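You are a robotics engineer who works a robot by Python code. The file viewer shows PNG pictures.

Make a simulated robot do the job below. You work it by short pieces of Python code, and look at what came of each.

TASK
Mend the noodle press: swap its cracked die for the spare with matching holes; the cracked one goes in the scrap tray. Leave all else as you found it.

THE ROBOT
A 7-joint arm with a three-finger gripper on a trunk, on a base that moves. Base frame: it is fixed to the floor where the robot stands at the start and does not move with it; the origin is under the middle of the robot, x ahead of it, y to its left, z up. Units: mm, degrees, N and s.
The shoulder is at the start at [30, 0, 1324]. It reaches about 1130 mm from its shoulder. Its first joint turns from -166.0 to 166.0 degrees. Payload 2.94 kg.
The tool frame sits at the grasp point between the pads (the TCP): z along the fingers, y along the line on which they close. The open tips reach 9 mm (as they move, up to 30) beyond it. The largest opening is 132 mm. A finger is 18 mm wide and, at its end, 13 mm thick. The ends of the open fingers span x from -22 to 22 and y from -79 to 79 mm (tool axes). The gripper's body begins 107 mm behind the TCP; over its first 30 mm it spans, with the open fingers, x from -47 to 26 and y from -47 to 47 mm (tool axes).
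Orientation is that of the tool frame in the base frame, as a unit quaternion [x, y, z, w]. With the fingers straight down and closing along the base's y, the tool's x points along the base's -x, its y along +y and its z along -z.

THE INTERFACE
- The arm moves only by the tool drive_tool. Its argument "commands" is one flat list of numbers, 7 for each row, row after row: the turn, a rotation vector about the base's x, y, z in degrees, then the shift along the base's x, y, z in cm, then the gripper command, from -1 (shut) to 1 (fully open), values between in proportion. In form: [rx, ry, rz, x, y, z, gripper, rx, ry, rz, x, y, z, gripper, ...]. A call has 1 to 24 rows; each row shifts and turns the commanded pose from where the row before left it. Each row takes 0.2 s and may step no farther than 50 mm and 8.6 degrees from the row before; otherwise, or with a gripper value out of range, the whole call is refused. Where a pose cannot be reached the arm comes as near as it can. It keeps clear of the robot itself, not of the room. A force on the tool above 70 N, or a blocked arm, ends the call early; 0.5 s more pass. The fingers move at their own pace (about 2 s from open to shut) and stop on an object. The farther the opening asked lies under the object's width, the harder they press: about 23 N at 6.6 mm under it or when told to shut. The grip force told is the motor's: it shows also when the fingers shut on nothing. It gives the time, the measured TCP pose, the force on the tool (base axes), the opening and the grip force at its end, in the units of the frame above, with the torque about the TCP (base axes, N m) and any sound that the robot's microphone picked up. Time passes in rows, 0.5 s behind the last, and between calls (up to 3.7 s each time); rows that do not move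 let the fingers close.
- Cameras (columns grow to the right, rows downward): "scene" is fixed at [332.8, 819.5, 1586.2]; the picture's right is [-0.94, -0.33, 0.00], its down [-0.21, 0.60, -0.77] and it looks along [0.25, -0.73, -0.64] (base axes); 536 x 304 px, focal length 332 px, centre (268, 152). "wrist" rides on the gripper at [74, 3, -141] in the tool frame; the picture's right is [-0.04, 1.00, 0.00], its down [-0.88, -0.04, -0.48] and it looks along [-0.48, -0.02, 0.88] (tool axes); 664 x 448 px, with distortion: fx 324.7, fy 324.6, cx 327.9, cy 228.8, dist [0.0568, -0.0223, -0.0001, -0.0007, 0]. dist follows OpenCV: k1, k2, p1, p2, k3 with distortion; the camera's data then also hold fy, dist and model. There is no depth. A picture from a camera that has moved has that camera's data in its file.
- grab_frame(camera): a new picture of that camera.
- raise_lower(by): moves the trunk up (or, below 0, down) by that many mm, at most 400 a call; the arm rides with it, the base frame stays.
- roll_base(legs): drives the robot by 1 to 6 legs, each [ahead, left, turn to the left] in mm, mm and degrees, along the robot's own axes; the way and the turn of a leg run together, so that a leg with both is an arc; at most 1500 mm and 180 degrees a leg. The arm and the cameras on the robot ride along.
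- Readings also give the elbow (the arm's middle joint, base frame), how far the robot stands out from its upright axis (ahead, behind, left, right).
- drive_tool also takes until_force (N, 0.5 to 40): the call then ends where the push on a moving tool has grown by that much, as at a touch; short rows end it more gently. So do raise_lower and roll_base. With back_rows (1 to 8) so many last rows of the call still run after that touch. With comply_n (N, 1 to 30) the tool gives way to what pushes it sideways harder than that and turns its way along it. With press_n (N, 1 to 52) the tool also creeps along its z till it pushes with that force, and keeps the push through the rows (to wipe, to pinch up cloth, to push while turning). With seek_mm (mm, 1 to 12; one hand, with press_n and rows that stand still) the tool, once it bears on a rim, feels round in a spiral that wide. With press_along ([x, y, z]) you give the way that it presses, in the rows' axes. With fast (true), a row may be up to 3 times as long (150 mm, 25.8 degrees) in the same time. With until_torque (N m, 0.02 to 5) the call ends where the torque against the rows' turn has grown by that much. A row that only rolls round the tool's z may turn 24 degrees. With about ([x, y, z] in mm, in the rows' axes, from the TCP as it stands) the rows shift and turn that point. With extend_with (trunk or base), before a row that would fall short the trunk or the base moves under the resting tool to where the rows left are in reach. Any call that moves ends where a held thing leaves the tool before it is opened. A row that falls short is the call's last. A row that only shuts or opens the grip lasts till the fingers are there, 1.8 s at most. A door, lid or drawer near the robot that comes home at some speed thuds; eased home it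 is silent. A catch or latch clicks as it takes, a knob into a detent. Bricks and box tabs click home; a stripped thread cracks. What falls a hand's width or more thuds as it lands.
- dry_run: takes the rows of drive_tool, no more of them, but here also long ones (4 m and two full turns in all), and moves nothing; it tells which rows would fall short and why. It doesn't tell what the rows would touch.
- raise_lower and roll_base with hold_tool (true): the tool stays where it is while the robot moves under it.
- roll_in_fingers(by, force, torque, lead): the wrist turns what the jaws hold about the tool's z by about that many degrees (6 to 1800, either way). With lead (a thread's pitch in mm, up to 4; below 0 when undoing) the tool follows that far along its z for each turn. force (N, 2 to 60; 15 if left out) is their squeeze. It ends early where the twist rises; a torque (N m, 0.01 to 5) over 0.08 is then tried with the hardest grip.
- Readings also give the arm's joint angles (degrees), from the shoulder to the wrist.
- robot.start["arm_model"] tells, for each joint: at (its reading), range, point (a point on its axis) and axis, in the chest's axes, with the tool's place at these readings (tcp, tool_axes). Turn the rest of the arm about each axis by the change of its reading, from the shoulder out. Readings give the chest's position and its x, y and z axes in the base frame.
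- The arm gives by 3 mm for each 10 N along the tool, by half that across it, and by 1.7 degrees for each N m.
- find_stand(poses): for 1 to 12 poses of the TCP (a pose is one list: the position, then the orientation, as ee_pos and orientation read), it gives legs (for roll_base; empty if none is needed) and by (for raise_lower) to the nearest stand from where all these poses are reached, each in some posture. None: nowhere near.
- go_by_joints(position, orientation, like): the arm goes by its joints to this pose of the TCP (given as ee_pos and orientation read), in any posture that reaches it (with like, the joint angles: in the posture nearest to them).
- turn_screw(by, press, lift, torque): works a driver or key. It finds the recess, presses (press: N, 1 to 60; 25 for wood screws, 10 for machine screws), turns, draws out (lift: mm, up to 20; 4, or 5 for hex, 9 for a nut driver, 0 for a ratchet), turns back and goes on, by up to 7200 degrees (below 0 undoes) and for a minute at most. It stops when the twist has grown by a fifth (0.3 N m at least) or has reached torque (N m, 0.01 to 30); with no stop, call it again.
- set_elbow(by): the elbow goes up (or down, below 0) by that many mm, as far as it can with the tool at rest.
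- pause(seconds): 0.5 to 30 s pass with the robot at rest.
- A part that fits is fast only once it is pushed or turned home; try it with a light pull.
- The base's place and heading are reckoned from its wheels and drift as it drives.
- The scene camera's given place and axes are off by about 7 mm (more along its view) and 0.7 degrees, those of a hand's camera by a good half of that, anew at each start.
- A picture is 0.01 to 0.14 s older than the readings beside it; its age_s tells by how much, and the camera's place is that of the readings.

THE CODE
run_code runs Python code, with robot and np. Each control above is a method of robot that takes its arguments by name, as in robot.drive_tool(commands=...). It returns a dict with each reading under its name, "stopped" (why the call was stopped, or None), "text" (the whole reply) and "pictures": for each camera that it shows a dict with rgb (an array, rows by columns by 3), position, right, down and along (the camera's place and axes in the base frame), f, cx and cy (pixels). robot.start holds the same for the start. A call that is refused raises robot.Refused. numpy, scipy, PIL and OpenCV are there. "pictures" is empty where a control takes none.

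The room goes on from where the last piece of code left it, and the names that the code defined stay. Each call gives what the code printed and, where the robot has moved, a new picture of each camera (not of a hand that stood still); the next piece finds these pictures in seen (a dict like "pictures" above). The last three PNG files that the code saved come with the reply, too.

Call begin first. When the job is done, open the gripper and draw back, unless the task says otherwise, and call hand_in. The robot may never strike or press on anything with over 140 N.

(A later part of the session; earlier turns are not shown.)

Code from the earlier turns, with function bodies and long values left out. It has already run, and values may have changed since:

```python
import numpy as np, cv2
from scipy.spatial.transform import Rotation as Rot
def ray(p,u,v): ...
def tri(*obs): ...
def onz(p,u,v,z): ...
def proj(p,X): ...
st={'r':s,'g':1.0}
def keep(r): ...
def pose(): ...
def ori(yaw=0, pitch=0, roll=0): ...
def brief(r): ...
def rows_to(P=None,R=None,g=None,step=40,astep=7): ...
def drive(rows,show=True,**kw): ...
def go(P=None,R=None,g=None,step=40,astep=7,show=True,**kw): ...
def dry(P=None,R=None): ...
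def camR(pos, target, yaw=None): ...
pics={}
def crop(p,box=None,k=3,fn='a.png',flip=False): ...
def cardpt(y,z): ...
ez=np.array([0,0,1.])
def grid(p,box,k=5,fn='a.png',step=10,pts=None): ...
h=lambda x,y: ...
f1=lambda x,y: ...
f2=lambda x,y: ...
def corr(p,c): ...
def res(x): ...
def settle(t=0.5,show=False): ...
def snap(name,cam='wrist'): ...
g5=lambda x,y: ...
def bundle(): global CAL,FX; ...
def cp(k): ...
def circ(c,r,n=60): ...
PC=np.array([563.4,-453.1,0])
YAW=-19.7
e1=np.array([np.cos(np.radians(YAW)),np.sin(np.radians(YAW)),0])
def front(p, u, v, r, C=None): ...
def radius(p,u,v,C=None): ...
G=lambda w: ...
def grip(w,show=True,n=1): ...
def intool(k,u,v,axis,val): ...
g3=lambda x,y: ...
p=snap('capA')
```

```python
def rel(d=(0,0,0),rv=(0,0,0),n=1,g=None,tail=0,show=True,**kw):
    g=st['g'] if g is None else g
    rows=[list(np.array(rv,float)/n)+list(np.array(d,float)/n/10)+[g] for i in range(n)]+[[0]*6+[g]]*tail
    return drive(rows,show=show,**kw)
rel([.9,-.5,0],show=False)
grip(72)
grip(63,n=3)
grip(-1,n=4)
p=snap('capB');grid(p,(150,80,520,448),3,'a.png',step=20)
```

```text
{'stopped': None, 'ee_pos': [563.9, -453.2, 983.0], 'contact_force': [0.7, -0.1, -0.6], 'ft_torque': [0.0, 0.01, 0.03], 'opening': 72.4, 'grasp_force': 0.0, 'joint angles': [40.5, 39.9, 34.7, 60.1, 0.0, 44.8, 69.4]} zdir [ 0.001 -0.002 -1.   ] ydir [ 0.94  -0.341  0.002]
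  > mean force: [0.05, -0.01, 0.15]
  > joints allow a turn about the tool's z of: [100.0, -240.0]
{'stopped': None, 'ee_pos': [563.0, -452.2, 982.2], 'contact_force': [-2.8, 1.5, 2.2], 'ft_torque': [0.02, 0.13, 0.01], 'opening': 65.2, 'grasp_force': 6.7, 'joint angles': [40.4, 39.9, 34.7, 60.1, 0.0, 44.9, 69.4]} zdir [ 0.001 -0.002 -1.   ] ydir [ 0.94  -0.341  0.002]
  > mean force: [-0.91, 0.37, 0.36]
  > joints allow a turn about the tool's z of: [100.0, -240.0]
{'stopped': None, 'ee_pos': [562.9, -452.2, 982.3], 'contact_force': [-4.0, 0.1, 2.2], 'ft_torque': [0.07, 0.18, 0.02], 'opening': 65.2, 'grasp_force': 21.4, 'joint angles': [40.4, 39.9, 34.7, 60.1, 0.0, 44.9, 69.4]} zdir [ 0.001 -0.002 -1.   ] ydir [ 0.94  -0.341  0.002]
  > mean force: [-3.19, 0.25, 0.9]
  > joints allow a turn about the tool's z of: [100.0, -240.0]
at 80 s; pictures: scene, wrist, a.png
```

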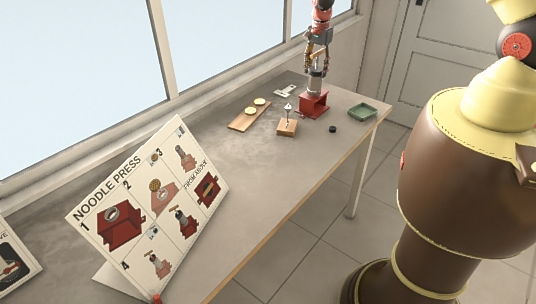

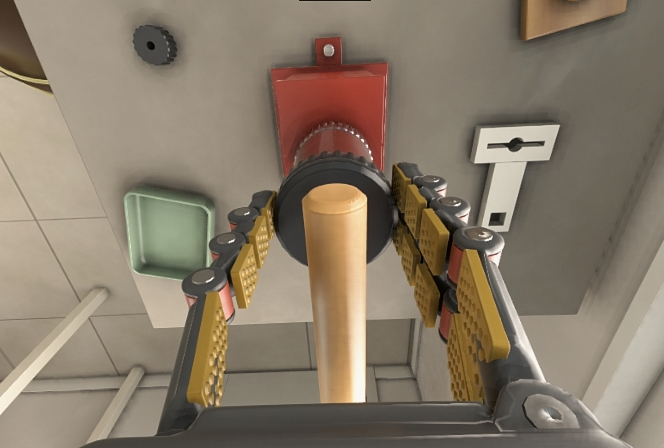

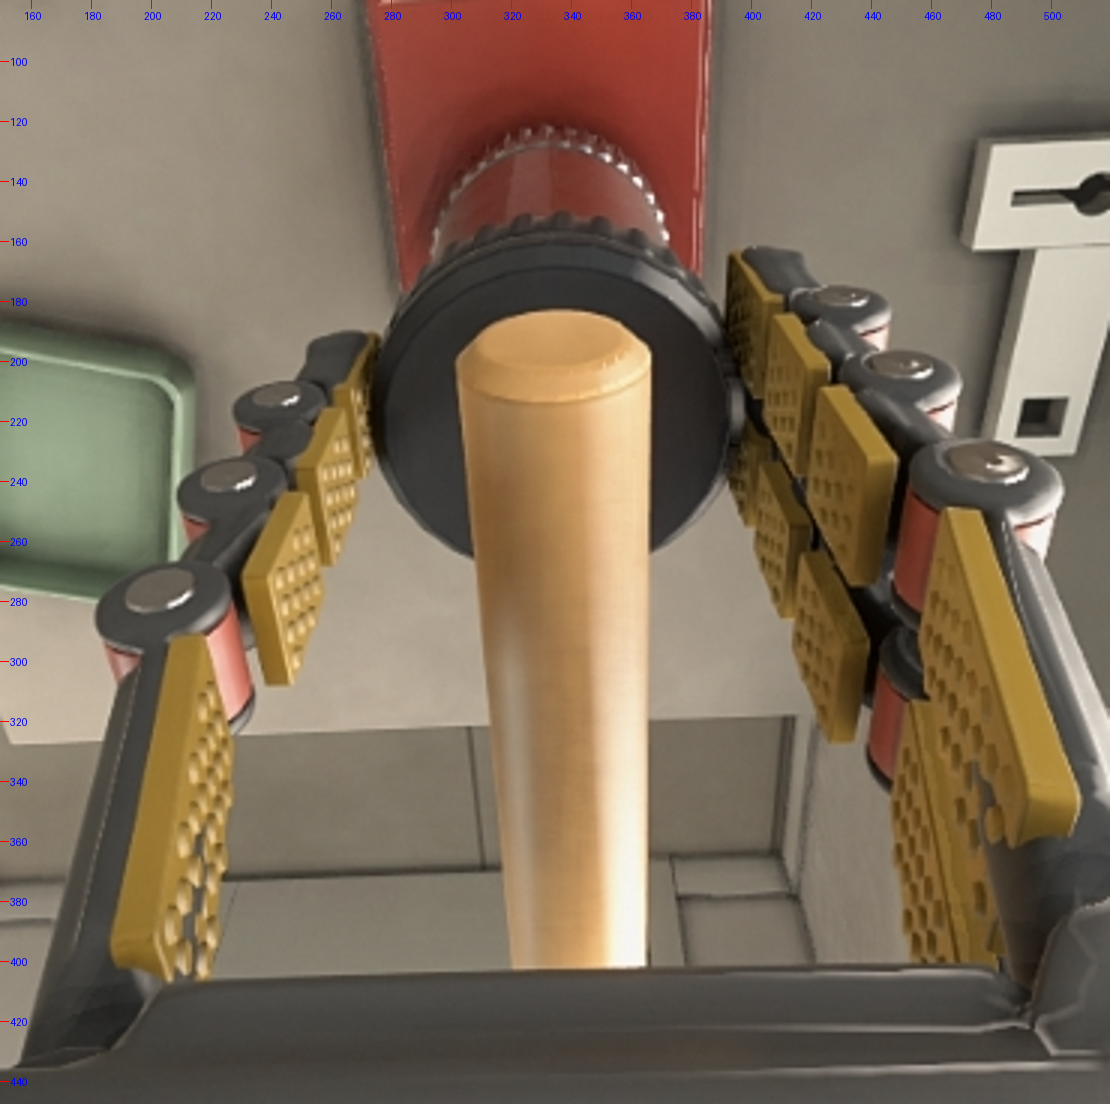

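```python
rel([-.4,.1,0],tail=2)
rel([0,0,5],n=10,until_force=8)
settle(show=True)
```

```text
{'stopped': None, 'ee_pos': [562.9, -452.2, 982.3], 'contact_force': [-3.9, 0.2, 0.5], 'ft_torque': [0.05, 0.2, 0.06], 'opening': 65.2, 'grasp_force': 21.5, 'joint angles': [40.4, 39.9, 34.7, 60.1, 0.0, 44.9, 69.4]} zdir [ 0.001 -0.002 -1.   ] ydir [ 0.94  -0.341  0.002]
  > mean force: [-3.46, 0.49, 1.06]
  > joints allow a turn about the tool's z of: [100.0, -240.0]
{'stopped': "stopped in row 8: the force on the tool changed by as much as was asked; the commanded pose now lies on the row's line, as far along as the tool got", 'ee_pos': [562.9, -452.2, 982.3], 'contact_force': [-2.1, 1.0, 0.3], 'ft_torque': [-0.02, -0.03, -0.01], 'opening': 65.2, 'grasp_force': 21.9, 'joint angles': [40.5, 39.9, 34.7, 60.2, 0.0, 44.8, 69.3]} zdir [ 0.001 -0.002 -1.   ] ydir [ 0.94  -0.341  0.002]
  > joints allow a turn about the tool's z of: [100.0, -240.0]
  > stopped in row 8: the force on the tool changed by as much as was asked; the commanded pose now lies on the row's line, as far along as the tool got
{'stopped': None, 'ee_pos': [563.0, -452.2, 982.3], 'contact_force': [-2.7, 1.7, 0.5], 'ft_torque': [-0.04, -0.01, 0.0], 'opening': 65.2, 'grasp_force': 21.9, 'joint angles': [40.4, 40.0, 34.6, 60.1, 0.0, 44.9, 69.4]} zdir [ 0.001 -0.002 -1.   ] ydir [ 0.94  -0.341  0.002]
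  > mean force: [-2.85, 2.05, -0.16]
at 83 s; pictures: scene, wrist
```

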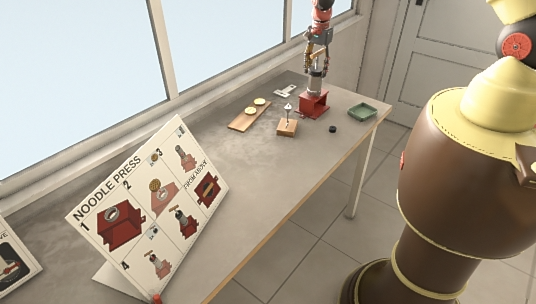

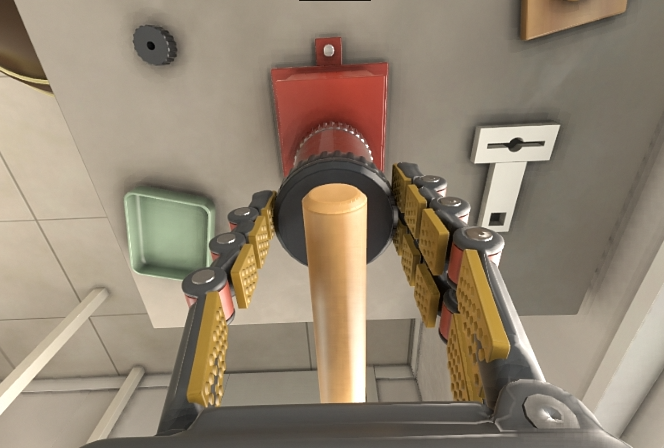

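```python
def yawof(r=None):
    r=st['r'] if r is None else r
    y=Rot.from_quat(r['orientation']).apply([0,1,0]);return np.degrees(np.arctan2(y[1],y[0]))-90
def short(r=None):
    r=st['r'] if r is None else r
    extra=[l for l in r['text'].split('\n') if l.split(':')[0] not in ('clock','ee_pos','orientation','contact_force','ft_torque','opening','grasp_force','joint angles','elbow','trunk travel left (down, up)','robot x, y, heading','stands out','chest position','chest axes',"joints allow a turn about the tool's z of")]
    print('yaw %.1f'%yawof(r),r['ee_pos'],'F',r['contact_force'],'T',r['ft_torque'],'op',r['opening'],r['grasp_force'],'j7',r['joint angles'][6],extra)
for i in range(4):
    r=rel(rv=[0,0,4],n=2,tail=2,show=False,until_torque=0.8);short()
    if r['stopped']:break
p=snap('capC');grid(p,(150,80,520,448),3,'a.png',step=20)
```

```text
yaw -106.4 [562.9, -452.2, 982.3] F [-3.9, 1.4, 0.6] T [-0.03, -0.06, -0.38] op 65.2 21.4 j7 66.0 ['mean force: [-3.79, 1.85, -0.01]']
yaw -102.5 [562.8, -452.2, 982.3] F [-4.4, 2.2, -0.4] T [-0.01, -0.02, -0.37] op 65.2 21.0 j7 62.1 ['mean force: [-4.15, 2.45, 0.04]']
yaw -98.4 [562.7, -452.2, 982.4] F [-4.5, 2.3, 0.5] T [-0.02, -0.04, -0.32] op 65.2 21.1 j7 58.1 ['mean force: [-4.69, 1.96, 0.35]']
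yaw -94.1 [562.5, -452.2, 982.4] F [-3.5, 1.9, -0.7] T [-0.06, -0.05, -0.21] op 65.2 21.3 j7 53.6 ['mean force: [-3.62, 1.24, 0.11]']
at 87 s; pictures: scene, wrist, a.png
```

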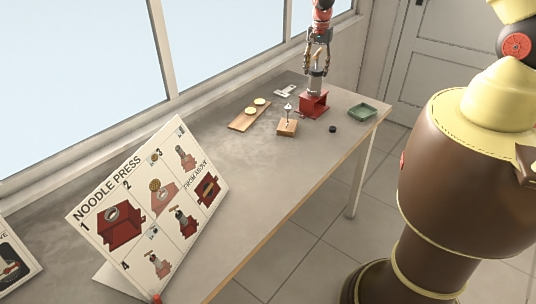

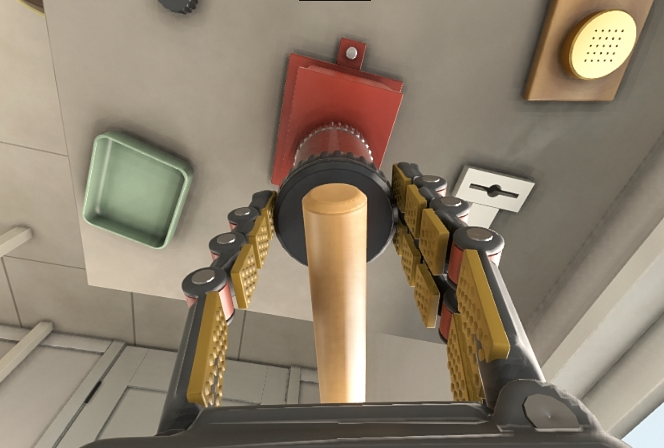

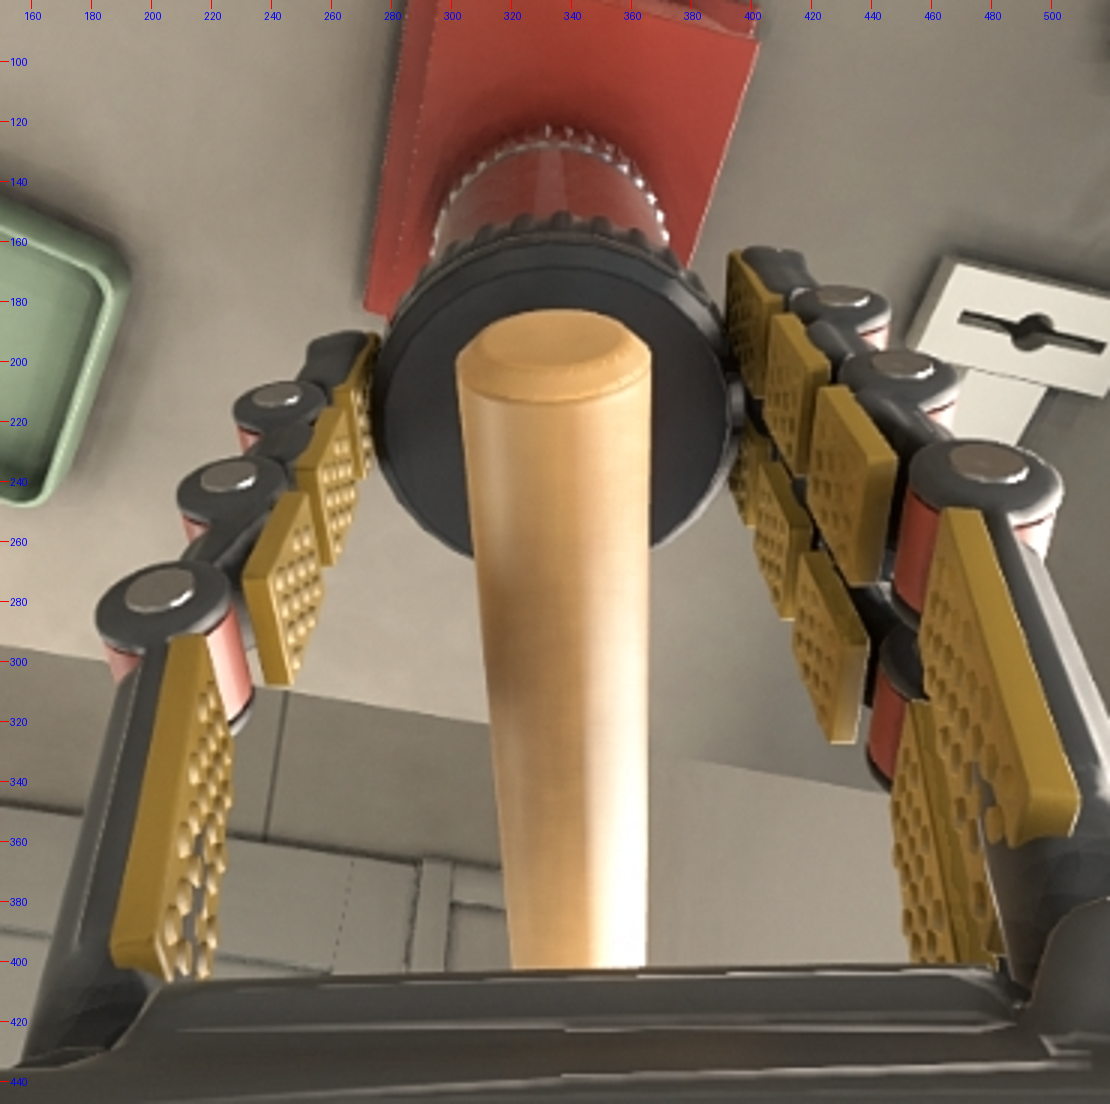

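```python
rel([-.5,.3,0],tail=2,show=False);short()
for i in range(8):
    r=rel(rv=[0,0,10],n=2,tail=2,show=False,until_torque=0.4);short()
    if r['stopped'] or abs(r['contact_force'][2])>8:break
p=snap('capD');grid(p,(150,80,520,448),3,'a.png',step=20)
```

```text
yaw -94.1 [562.5, -452.2, 982.4] F [-2.2, 1.8, 0.3] T [-0.01, -0.01, -0.2] op 65.2 21.2 j7 53.5 ['mean force: [-2.91, 1.65, -0.02]']
yaw -84.2 [562.4, -453.7, 982.3] F [-4.8, 2.0, -1.4] T [-0.03, -0.04, -0.08] op 65.2 21.7 j7 43.5 ['mean force: [-4.43, 1.87, 0.12]']
yaw -74.0 [562.1, -453.8, 982.4] F [-4.3, 1.7, -0.2] T [-0.03, -0.01, -0.04] op 65.2 21.2 j7 33.2 ['mean force: [-4.74, 1.25, -0.01]']
yaw -63.7 [561.9, -454.0, 982.5] F [-4.8, 2.1, -0.5] T [-0.14, 0.24, -0.08] op 65.2 21.1 j7 22.9 ['mean force: [-4.41, 1.08, -0.05]']
yaw -54.0 [562.0, -453.0, 982.9] F [-5.8, 0.3, 0.6] T [-0.13, 0.21, -0.07] op 65.2 21.6 j7 13.2 ['mean force: [-6.2, 0.4, 0.17]']
yaw -43.7 [561.9, -453.3, 983.0] F [-6.0, -1.1, 0.2] T [-0.14, 0.2, -0.03] op 65.2 21.1 j7 3.0 ['mean force: [-6.66, -0.15, -0.26]']
yaw -34.0 [561.8, -453.5, 983.1] F [-8.2, -1.9, -0.2] T [-0.2, 0.19, -0.04] op 65.2 21.6 j7 -6.7 ['mean force: [-7.99, -0.36, -0.15]']
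yaw -23.7 [562.3, -453.4, 983.0] F [-7.8, -2.1, 0.8] T [-0.11, 0.2, -0.04] op 65.2 21.0 j7 -16.8 ['mean force: [-7.28, -2.31, 1.28]']
yaw -13.9 [562.2, -453.7, 983.1] F [-7.6, -2.9, 0.5] T [-0.13, 0.24, -0.05] op 65.2 21.4 j7 -26.6 ['mean force: [-7.07, -2.9, 0.52]']
at 96 s; pictures: scene, wrist, a.png
```

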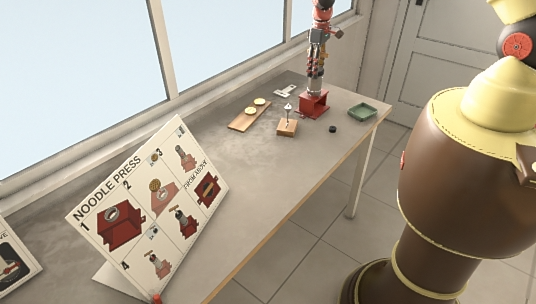

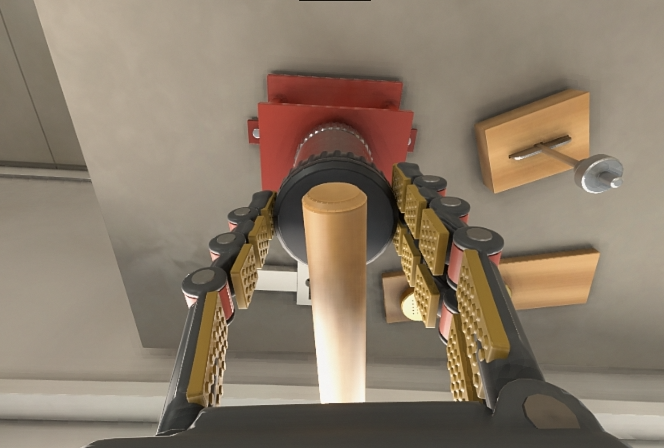

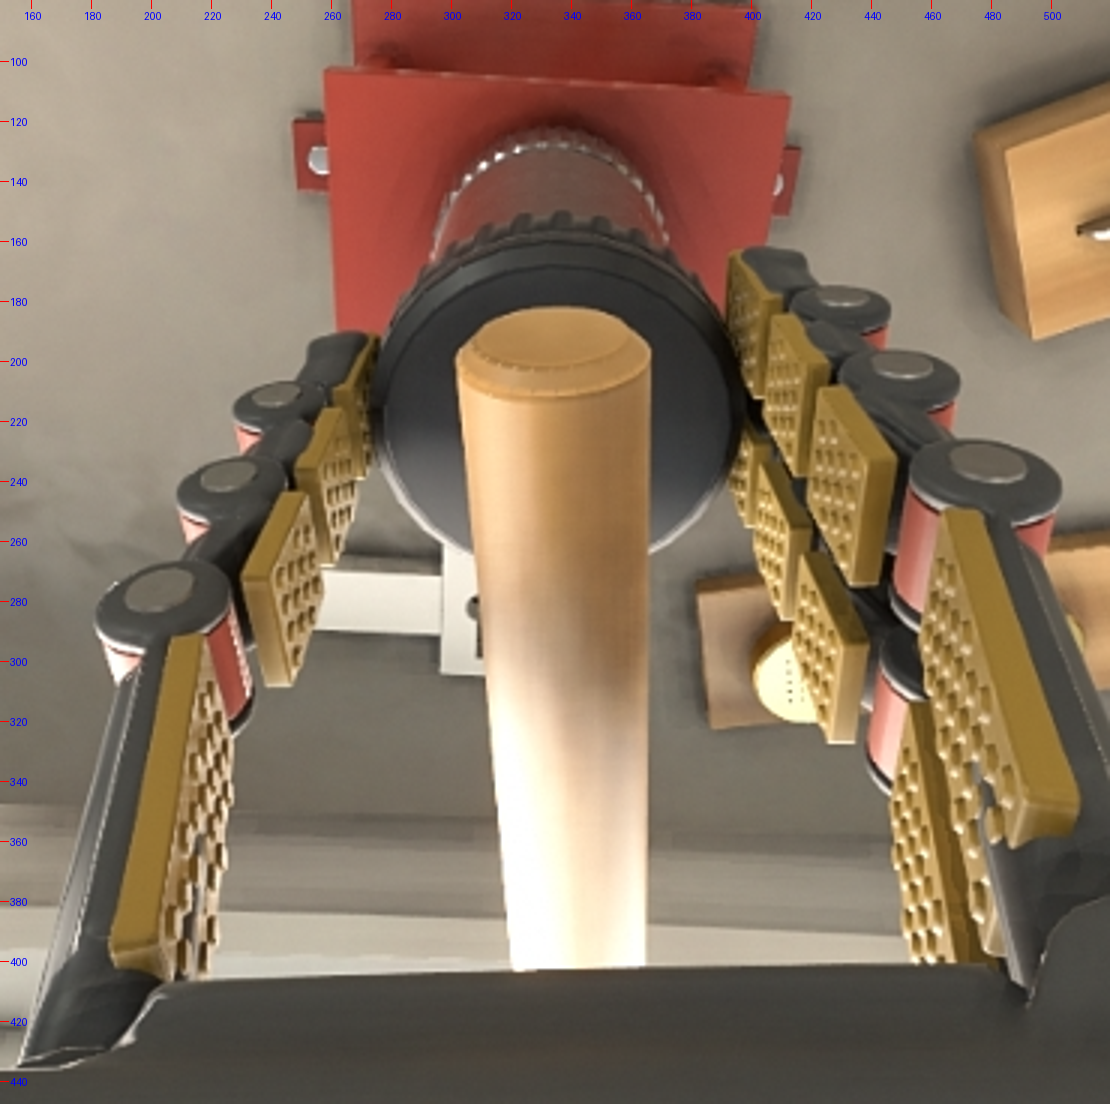

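```python
def mf(r=None):
    r=st['r'] if r is None else r
    return np.array(r.get('mean force',r['contact_force']),float)
def screw(total,fz=-3,pitch=3,step=20,tq=0.4,jlim=165,stoprise=True):
    done=0;sg=np.sign(total)
    while done<abs(total)-1e-6:
        a=min(step,abs(total)-done)
        if abs(st['r']['joint angles'][6]-sg*a)>jlim: print('joint limit');break
        f=mf();z0=st['r']['ee_pos'][2]
        d=np.r_[np.clip(f[:2]*.1,-1,1),sg*a/360*pitch+np.clip((f[2]-fz)*.2,-1,1)]
        r=rel(d,[0,0,sg*a],n=int(np.ceil(a/7)),tail=2,show=False,until_torque=tq);short();done+=a
        if r['stopped'] or np.abs(mf()).max()>15:break
    return r
r=screw(135)
```

```text
yaw 6.1 [561.2, -455.5, 983.8] F [-5.4, -3.2, 1.2] T [-0.12, 0.25, 0.0] op 65.2 20.8 j7 -46.7 ['mean force: [-5.77, -3.36, -0.07]']
yaw 26.2 [561.4, -455.9, 983.9] F [-2.9, -5.1, -3.0] T [-0.2, -0.13, -0.03] op 65.2 21.1 j7 -66.9 ['mean force: [-2.56, -4.51, -3.02]']
yaw 46.2 [562.5, -457.1, 984.5] F [0.3, -3.6, -3.3] T [-0.22, -0.07, -0.02] op 65.2 20.8 j7 -86.9 ['mean force: [0.58, -3.7, -3.93]']
yaw 66.2 [563.0, -457.3, 984.7] F [2.1, -6.2, -4.3] T [-0.23, -0.12, -0.04] op 65.2 21.5 j7 -106.9 ['mean force: [1.68, -5.18, -4.58]']
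yaw 86.2 [563.9, -455.6, 984.3] F [3.0, -2.1, -5.0] T [-0.03, -0.02, -0.04] op 65.2 21.0 j7 -126.9 ['mean force: [3.27, -2.71, -4.3]']
yaw -253.9 [564.4, -455.4, 984.5] F [1.9, -3.5, -4.0] T [0.0, 0.02, -0.03] op 65.2 21.4 j7 -146.6 ['mean force: [1.57, -3.32, -4.22]']
yaw -238.7 [563.6, -454.8, 984.8] F [2.9, 0.8, -1.8] T [0.07, -0.18, -0.04] op 65.2 20.9 j7 -161.9 ['mean force: [2.62, 0.32, -1.39]']
at 103 s; pictures: scene, wrist
```

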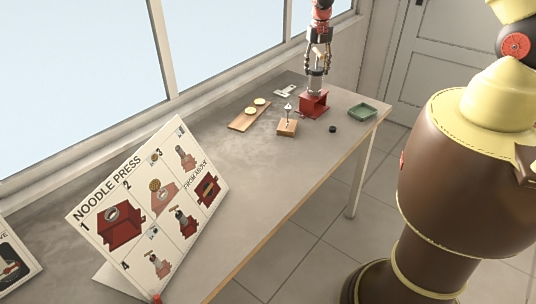

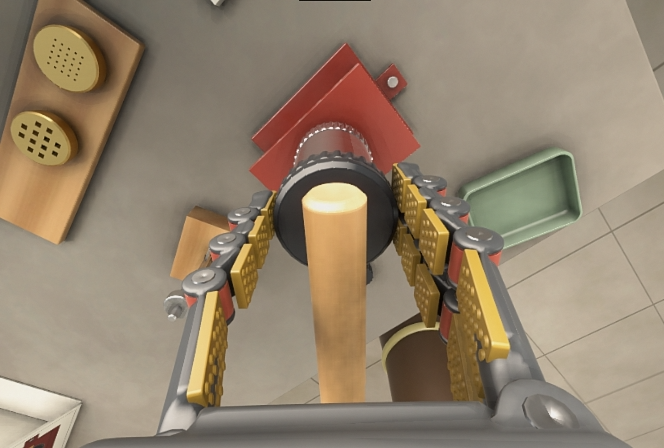

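```python
PC=np.array([563.1,-454.0,0])
turned={'cap':231.}
def spin(a,g=None):
    return rel(rv=[0,0,a],n=int(np.ceil(abs(a)/8)),show=False)
def regrip(a,zup=1105,w=92):
    z=st['r']['ee_pos'][2];y0=yawof()
    grip(w,show=False)
    if zup: go(PC+ez*zup,None,step=25,show=False)
    spin(a);settle()
    go(PC+ez*(z+50),ori(y0+a),step=20,show=False);settle()
    r=go(PC+ez*z,ori(y0+a),step=10,until_force=4,show=False);short()
    if r['stopped']:return False
    grip(70,show=False);grip(-1,n=4,show=False);short();return True
if regrip(-180):
    r=screw(180,pitch=3.5)
```

```text
yaw -58.8 [563.0, -454.1, 984.8] F [-0.2, -0.4, 0.8] T [0.01, -0.02, -0.01] op 92.3 0.0 j7 18.0 []
yaw -58.7 [562.6, -454.5, 985.1] F [-3.0, -1.9, 0.7] T [-0.02, -0.01, 0.04] op 64.7 22.5 j7 18.3 ['mean force: [-1.36, -1.31, 0.17]']
yaw -38.8 [561.9, -454.4, 984.2] F [-0.8, -2.8, -2.2] T [-0.04, -0.04, -0.06] op 64.7 22.9 j7 -1.6 ['mean force: [-1.94, -3.27, -1.8]']
yaw -18.5 [561.8, -454.6, 984.3] F [-1.6, -4.3, -2.0] T [-0.01, -0.05, -0.03] op 64.7 22.6 j7 -22.0 ['mean force: [-1.08, -3.96, -2.23]']
yaw 1.1 [561.9, -454.9, 984.5] F [-1.0, -3.8, -2.9] T [-0.03, -0.08, -0.07] op 64.7 22.5 j7 -41.9 ['mean force: [-1.1, -3.84, -3.93]']
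yaw 21.4 [561.9, -456.4, 983.5] F [-1.2, -3.7, -2.6] T [-0.02, -0.07, -0.04] op 64.7 22.5 j7 -62.1 ['mean force: [-1.01, -3.71, -1.81]']
yaw 41.1 [562.1, -456.5, 983.6] F [1.2, -2.5, -1.6] T [-0.04, 0.01, -0.06] op 64.7 22.5 j7 -82.0 ['mean force: [0.66, -2.71, -1.72]']
yaw 61.4 [562.3, -456.6, 983.8] F [2.3, -2.8, -3.7] T [-0.05, 0.0, -0.03] op 64.7 22.2 j7 -102.3 ['mean force: [2.27, -2.91, -3.94]']
yaw 81.4 [563.1, -455.3, 985.8] F [1.6, 1.3, -5.9] T [-0.05, -0.06, -0.01] op 64.7 22.2 j7 -122.5 ['mean force: [1.45, 0.8, -4.95]']
yaw -258.6 [563.4, -455.2, 985.9] F [0.3, 3.1, -3.2] T [-0.05, -0.04, -0.03] op 64.7 22.3 j7 -142.5 ['mean force: [0.95, 2.81, -3.61]']
yaw -238.3 [563.5, -455.1, 986.1] F [1.6, 0.4, -0.8] T [-0.01, -0.03, 0.03] op 64.7 22.2 j7 -162.5 ['mean force: [1.55, 1.02, -0.91]']
at 128 s; pictures: scene, wrist
```

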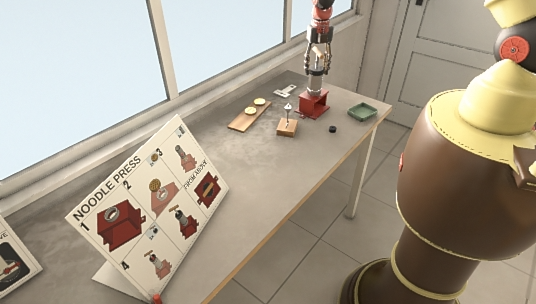

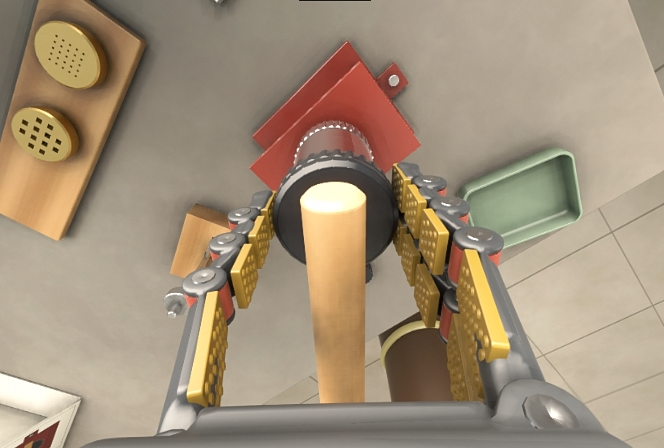

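```python
turned['cap']+=180
r=rel([0,0,5],n=10,until_force=7,show=False);short();settle();short()
```

```text
yaw -238.3 [563.5, -455.1, 986.1] F [1.6, -1.1, -1.4] T [-0.05, 0.0, 0.0] op 64.7 22.8 j7 -162.5 ["stopped in row 8: the force on the tool changed by as much as was asked; the commanded pose now lies on the row's line, as far along as the tool got"]
yaw -238.3 [563.5, -455.1, 986.1] F [2.8, 0.4, -1.4] T [-0.03, -0.01, 0.01] op 64.7 22.6 j7 -162.6 ['mean force: [2.45, -0.65, -0.97]']
at 131 s; pictures: scene, wrist
```

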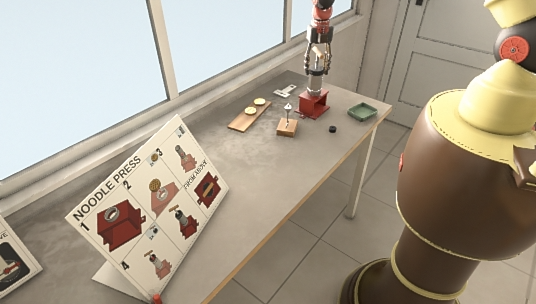

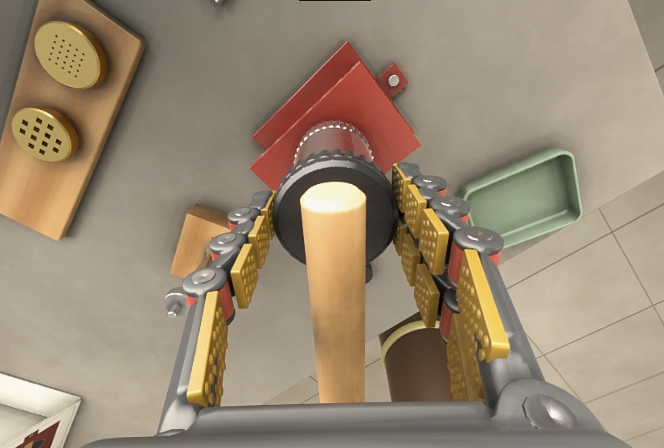

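```python
PC=np.array([562.7,-454.4,0])
if regrip(-180):
    r=screw(180,pitch=3,fz=-4)
    turned['cap']+=180
    r=rel([0,0,5],n=10,until_force=7,show=False);short();settle();short()
```

```text
yaw -58.4 [562.1, -454.0, 987.6] F [0.3, 0.5, -0.3] T [-0.03, -0.03, 0.03] op 92.3 0.1 j7 17.7 []
yaw -58.4 [562.6, -453.9, 987.8] F [1.9, -1.9, 0.4] T [-0.03, -0.06, 0.03] op 65.2 22.5 j7 17.7 ['mean force: [1.22, -0.58, 0.22]']
yaw -38.3 [562.4, -454.2, 988.0] F [-0.2, -3.7, -2.1] T [-0.06, -0.06, -0.03] op 65.2 22.7 j7 -2.3 ['mean force: [0.18, -2.83, -1.96]']
yaw -18.2 [562.2, -454.4, 987.9] F [-2.4, -1.2, -1.4] T [-0.05, -0.04, -0.03] op 65.2 22.1 j7 -22.2 ['mean force: [-1.33, -1.85, -0.97]']
yaw 1.6 [562.2, -454.8, 988.1] F [-0.7, -3.8, -6.1] T [-0.04, -0.03, -0.02] op 65.2 22.4 j7 -42.0 ['mean force: [-0.8, -3.53, -5.83]']
yaw 21.8 [562.0, -456.7, 988.3] F [-0.1, -4.9, -3.9] T [-0.04, -0.05, -0.02] op 65.2 22.0 j7 -62.1 ['mean force: [-1.07, -4.54, -4.58]']
yaw 41.8 [562.3, -457.0, 988.5] F [-2.3, -4.6, -2.6] T [0.02, -0.01, -0.02] op 65.2 22.7 j7 -82.2 ['mean force: [-1.58, -3.33, -2.0]']
yaw 61.8 [562.5, -454.8, 988.4] F [-0.1, -2.4, -3.2] T [0.01, -0.07, -0.04] op 65.2 22.3 j7 -102.4 ['mean force: [0.7, -2.33, -2.55]']
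yaw 82.0 [562.9, -454.9, 988.6] F [4.5, -2.6, -5.7] T [0.0, 0.0, -0.06] op 65.2 22.5 j7 -122.5 ['mean force: [2.98, -2.43, -4.75]']
yaw -258.1 [562.6, -455.5, 989.5] F [4.0, -1.7, -5.2] T [-0.03, -0.05, -0.05] op 65.2 22.2 j7 -142.6 ['mean force: [4.6, -2.27, -5.29]']
yaw -238.3 [563.0, -455.3, 989.7] F [3.2, 1.4, -4.6] T [-0.04, -0.02, -0.06] op 65.2 22.6 j7 -162.5 ['mean force: [4.27, 0.63, -4.71]']
yaw -238.3 [563.0, -455.2, 989.6] F [1.9, -2.5, -1.6] T [-0.02, 0.02, -0.04] op 65.2 22.3 j7 -162.3 ["stopped in row 10: the force on the tool changed by as much as was asked; the commanded pose now lies on the row's line, as far along as the tool got"]
yaw -238.3 [563.0, -455.2, 989.6] F [2.7, 0.6, -0.5] T [-0.03, -0.04, -0.03] op 65.2 22.6 j7 -162.4 ['mean force: [1.67, -0.11, -0.7]']
at 158 s; pictures: scene, wrist
```

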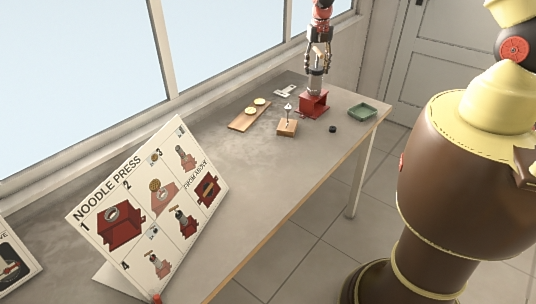

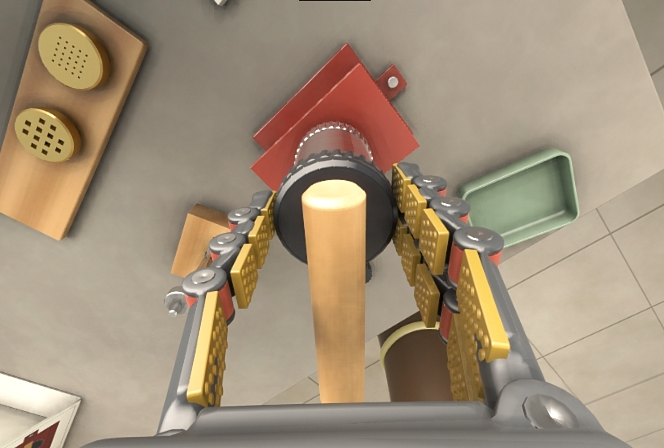

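```python
zcap=st['r']['ee_pos'][2];ycap=yawof()
grip(92,show=False);go(PC+ez*1110,None,step=25,show=False)
spin(-140);go([440,-405,1110],ori(YAW,10),show=False)
T=PC+ez*915
P,R=camR(T-e1*250+ez*110,T);print(P)
go(P,R,show=False);short()
p=snap('side2');crop(p,(220,90,440,400),4.5,'a.png',flip=True)
```

```text
[ 462.6782572  -421.77353557  958.81812666]
yaw -19.6 [463.1, -421.6, 962.5] F [-0.9, -0.3, 0.6] T [-0.01, -0.01, 0.01] op 92.7 0.0 j7 -119.8 []
at 169 s; pictures: scene, wrist, a.png
```

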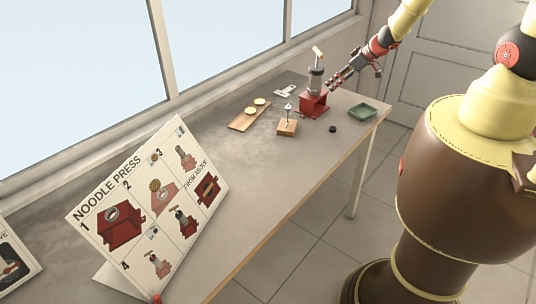

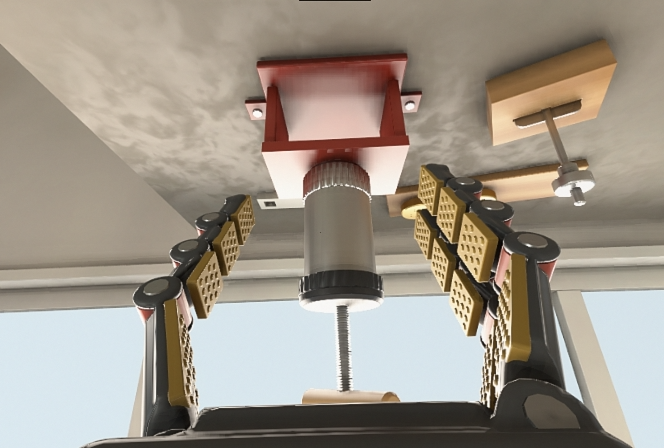

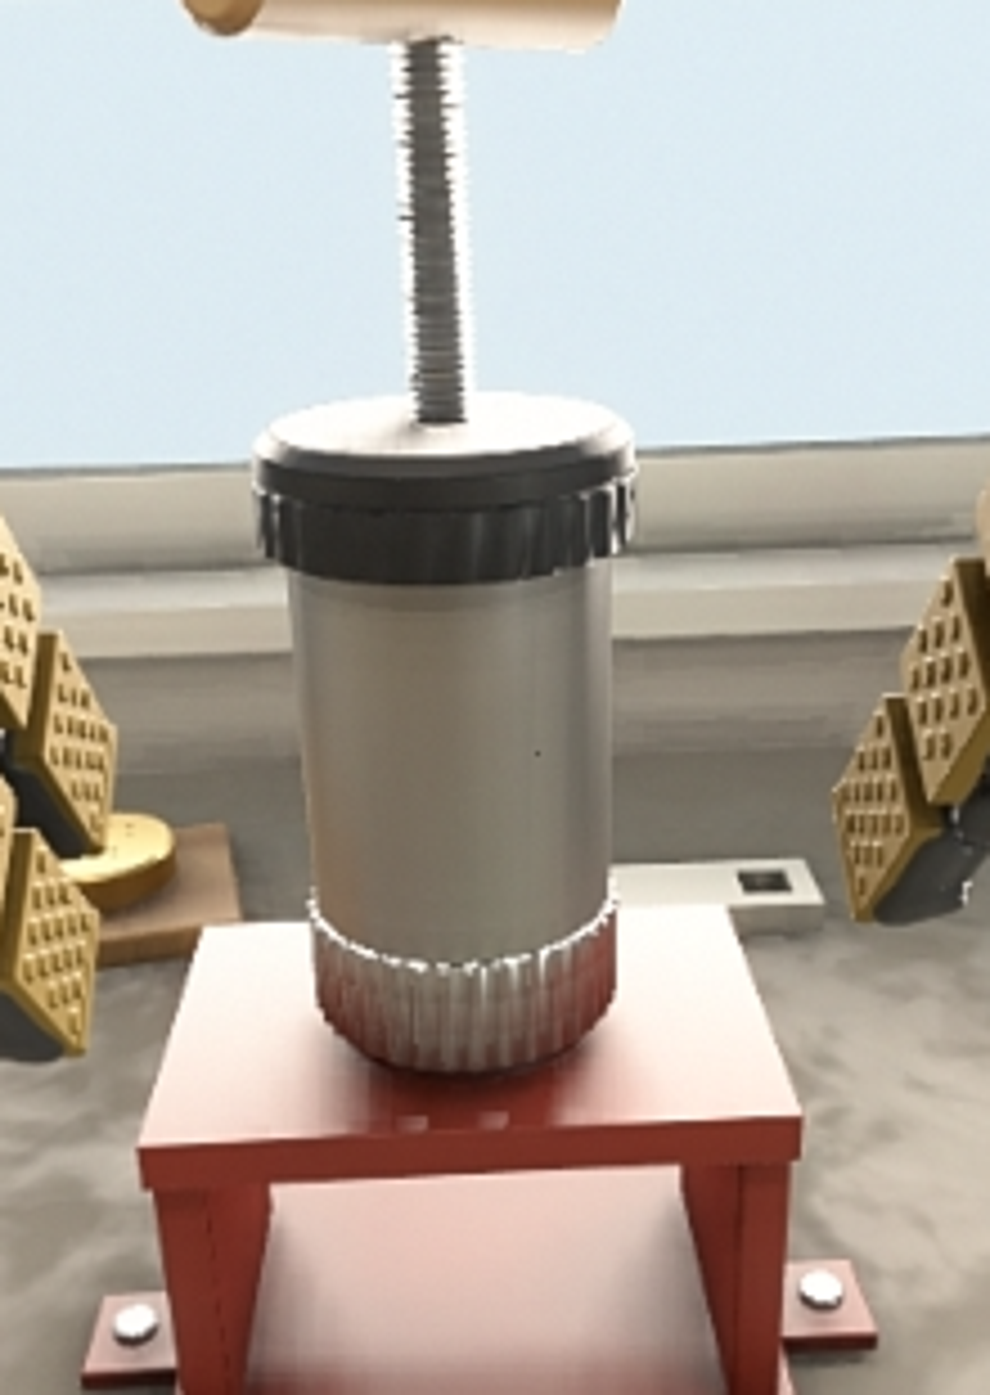

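```python
p=cp('side2')
f3=lambda x,y:(220+(990-x)/4.5-.5,90+(1395-y)/4.5-.5)
print('deck corners',onz(p,*f3(138,1149),864.4),onz(p,*f3(802,1115),864.4),onz(p,*f3(203,927),864.4),onz(p,*f3(727,905),864.4))
C2=np.mean([onz(p,*f3(138,1149),864.4),onz(p,*f3(802,1115),864.4),onz(p,*f3(203,927),864.4),onz(p,*f3(727,905),864.4)],0);print(C2)
for n,(x,y,r) in dict(rib=(447,510,33),capbot=(450,586,33),coltop=(465,965,30.3),colbot=(468,1072,30.3)).items():print(n,front(p,*f3(x,y),r,C2))
p=cp('side1');C1=np.array([563.4,-453.1,0])
for n,(x,y,r) in dict(rib=(570,574,33),capbot=(570,633,33),coltop=(578,942,30.3),colbot=(580,1020,30.3)).items():print(n,front(p,*f2(x,y),r,C1))
```

```text
deck corners [ 545.5 -383.9  864.4] [ 506.6 -496.4  864.4] [ 620.4 -410.   864.4] [ 580.3 -523.2  864.4]
[ 563.2   -453.375  864.4  ]
rib [ 532.1 -442.3  975.9]
capbot [ 532.1 -442.3  963.8]
coltop [ 534.7 -443.   893.3]
colbot [ 534.8 -442.8  870.6]
rib [ 532.7 -441.   971.3]
capbot [ 532.9 -440.6  959.6]
coltop [ 535.6 -441.1  887. ]
colbot [ 535.6 -441.   866.1]
at 169 s; pictures: none, as the robot has not moved
```

```python
go([440,-405,1110],ori(YAW,10),show=False)
go(PC+ez*1110,ori(ycap+180),show=True);settle()
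y0=ycap+180
go(PC+ez*1040,ori(y0),step=20,show=False);settle()
r=go(PC+ez*987.5,ori(y0),step=10,until_force=4,show=False);short()
if not r['stopped']:
    grip(70,show=False);grip(-1,n=4,show=False);short()
```

```text
{'stopped': None, 'ee_pos': [566.0, -457.1, 1108.2], 'contact_force': [-0.5, 0.0, 0.1], 'ft_torque': [0.01, 0.0, -0.02], 'opening': 92.7, 'grasp_force': 0.1, 'joint angles': [40.5, 30.9, 36.1, 58.6, 0.1, 54.4, 17.7]} zdir [-0.003  0.004 -1.   ] ydir [ 0.851  0.525 -0.   ]
  > joints allow a turn about the tool's z of: [150.0, -190.0]
yaw -58.4 [562.2, -453.8, 986.9] F [0.2, 0.0, -0.3] T [-0.02, -0.02, 0.02] op 92.7 0.0 j7 18.0 []
yaw -58.3 [562.0, -453.8, 987.2] F [1.6, -0.9, 0.5] T [-0.1, -0.04, 0.01] op 65.3 21.7 j7 18.0 ['mean force: [0.95, -0.16, 0.3]']
at 180 s; pictures: scene, wrist
```

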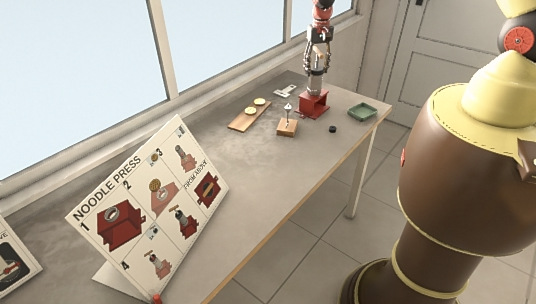

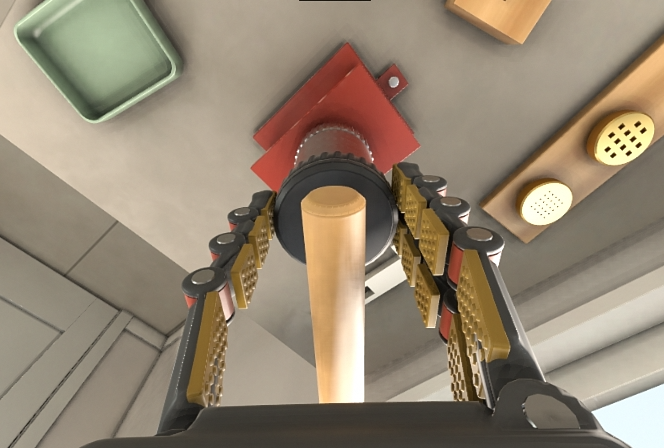

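```python
pics['capE']=seen['wrist']
r=screw(180,pitch=3,fz=-6)
turned['cap']+=180
r=rel([0,0,4],n=8,until_force=7,show=False);short();settle();short()
```

```text
yaw -38.1 [560.1, -453.6, 987.9] F [0.9, -3.4, 1.4] T [-0.03, 0.01, 0.03] op 65.3 21.6 j7 -2.3 ['mean force: [1.01, -1.75, 0.25]']
yaw -18.1 [561.8, -453.6, 988.0] F [-1.1, -3.7, -4.2] T [-0.01, -0.07, -0.04] op 65.3 21.8 j7 -22.3 ['mean force: [-0.99, -2.68, -4.14]']
yaw 1.9 [561.2, -455.4, 987.9] F [-1.1, -4.0, -4.4] T [-0.03, -0.01, -0.02] op 65.3 22.3 j7 -42.5 ['mean force: [-1.53, -3.69, -4.45]']
yaw 22.0 [560.9, -456.0, 988.9] F [-1.0, -3.7, -4.5] T [-0.04, -0.06, -0.03] op 65.3 22.3 j7 -62.7 ['mean force: [-0.71, -3.98, -5.5]']
yaw 41.8 [561.3, -456.5, 989.1] F [3.0, -4.1, -6.2] T [-0.02, 0.0, -0.07] op 65.3 22.1 j7 -82.9 ['mean force: [2.06, -4.07, -6.01]']
yaw 62.1 [562.5, -455.7, 989.2] F [5.2, -4.8, -7.3] T [0.02, 0.04, -0.04] op 65.3 22.1 j7 -103.1 ['mean force: [4.71, -4.76, -6.76]']
yaw 82.1 [561.8, -455.6, 989.1] F [2.3, -1.2, -4.7] T [-0.1, -0.16, 0.02] op 65.3 22.1 j7 -123.5 ['mean force: [1.63, -0.97, -4.35]']
yaw -258.1 [561.8, -455.2, 991.5] F [1.9, 0.6, -4.4] T [0.03, -0.18, -0.02] op 65.3 21.9 j7 -143.3 ['mean force: [2.22, 0.69, -4.32]']
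yaw -237.9 [562.6, -455.9, 990.8] F [-0.5, -1.0, -4.2] T [0.02, -0.02, 0.01] op 65.3 22.2 j7 -163.3 ['mean force: [0.15, 0.1, -4.61]']
yaw -238.0 [562.6, -456.9, 995.7] F [-0.6, 0.2, -4.0] T [-0.02, -0.01, 0.0] op 65.3 22.5 j7 -163.1 []
yaw -238.0 [562.5, -456.7, 995.4] F [-0.6, 0.1, -4.7] T [0.0, 0.0, -0.01] op 65.3 22.2 j7 -163.1 ['mean force: [0.35, 0.11, -4.1]']
at 193 s; pictures: scene, wrist
```

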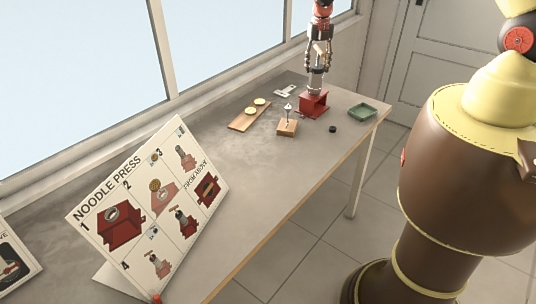

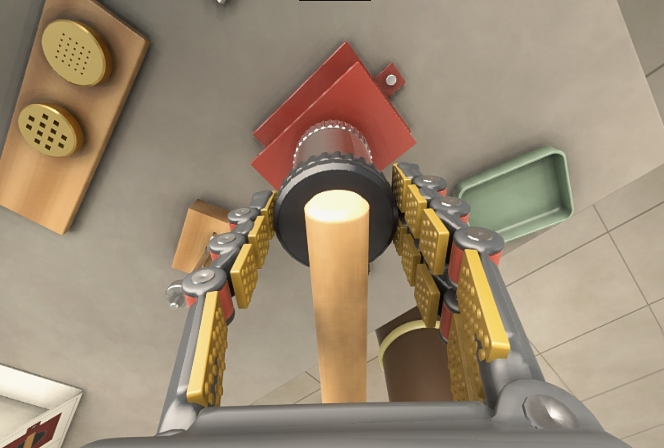

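```python
pics['capF']=seen['wrist']
lift0=pose()
r=rel([0,0,25],n=12,until_force=3,show=False);short()
if not r['stopped']:
    r=rel([0,0,35],n=7,until_force=3,show=False);short()
settle();short()
snap('sL','scene');crop(pics['sL'],(270,20,370,130),9,'a.png')
p=snap('capG');grid(p,(150,20,520,448),3,'b.png',step=20)
```

```text
yaw -238.0 [562.2, -455.3, 1020.3] F [0.8, -0.6, -4.7] T [0.01, -0.01, 0.02] op 65.3 22.5 j7 -163.0 []
yaw -238.1 [562.8, -456.5, 1057.8] F [0.5, -0.1, -4.8] T [-0.03, -0.01, 0.02] op 65.3 22.4 j7 -163.0 []
yaw -238.1 [562.8, -456.4, 1057.8] F [0.0, -0.1, -4.1] T [0.01, 0.02, 0.03] op 65.3 22.5 j7 -163.0 ['mean force: [-0.13, -0.07, -4.72]']
at 199 s; pictures: scene, wrist, a.png, b.png
```

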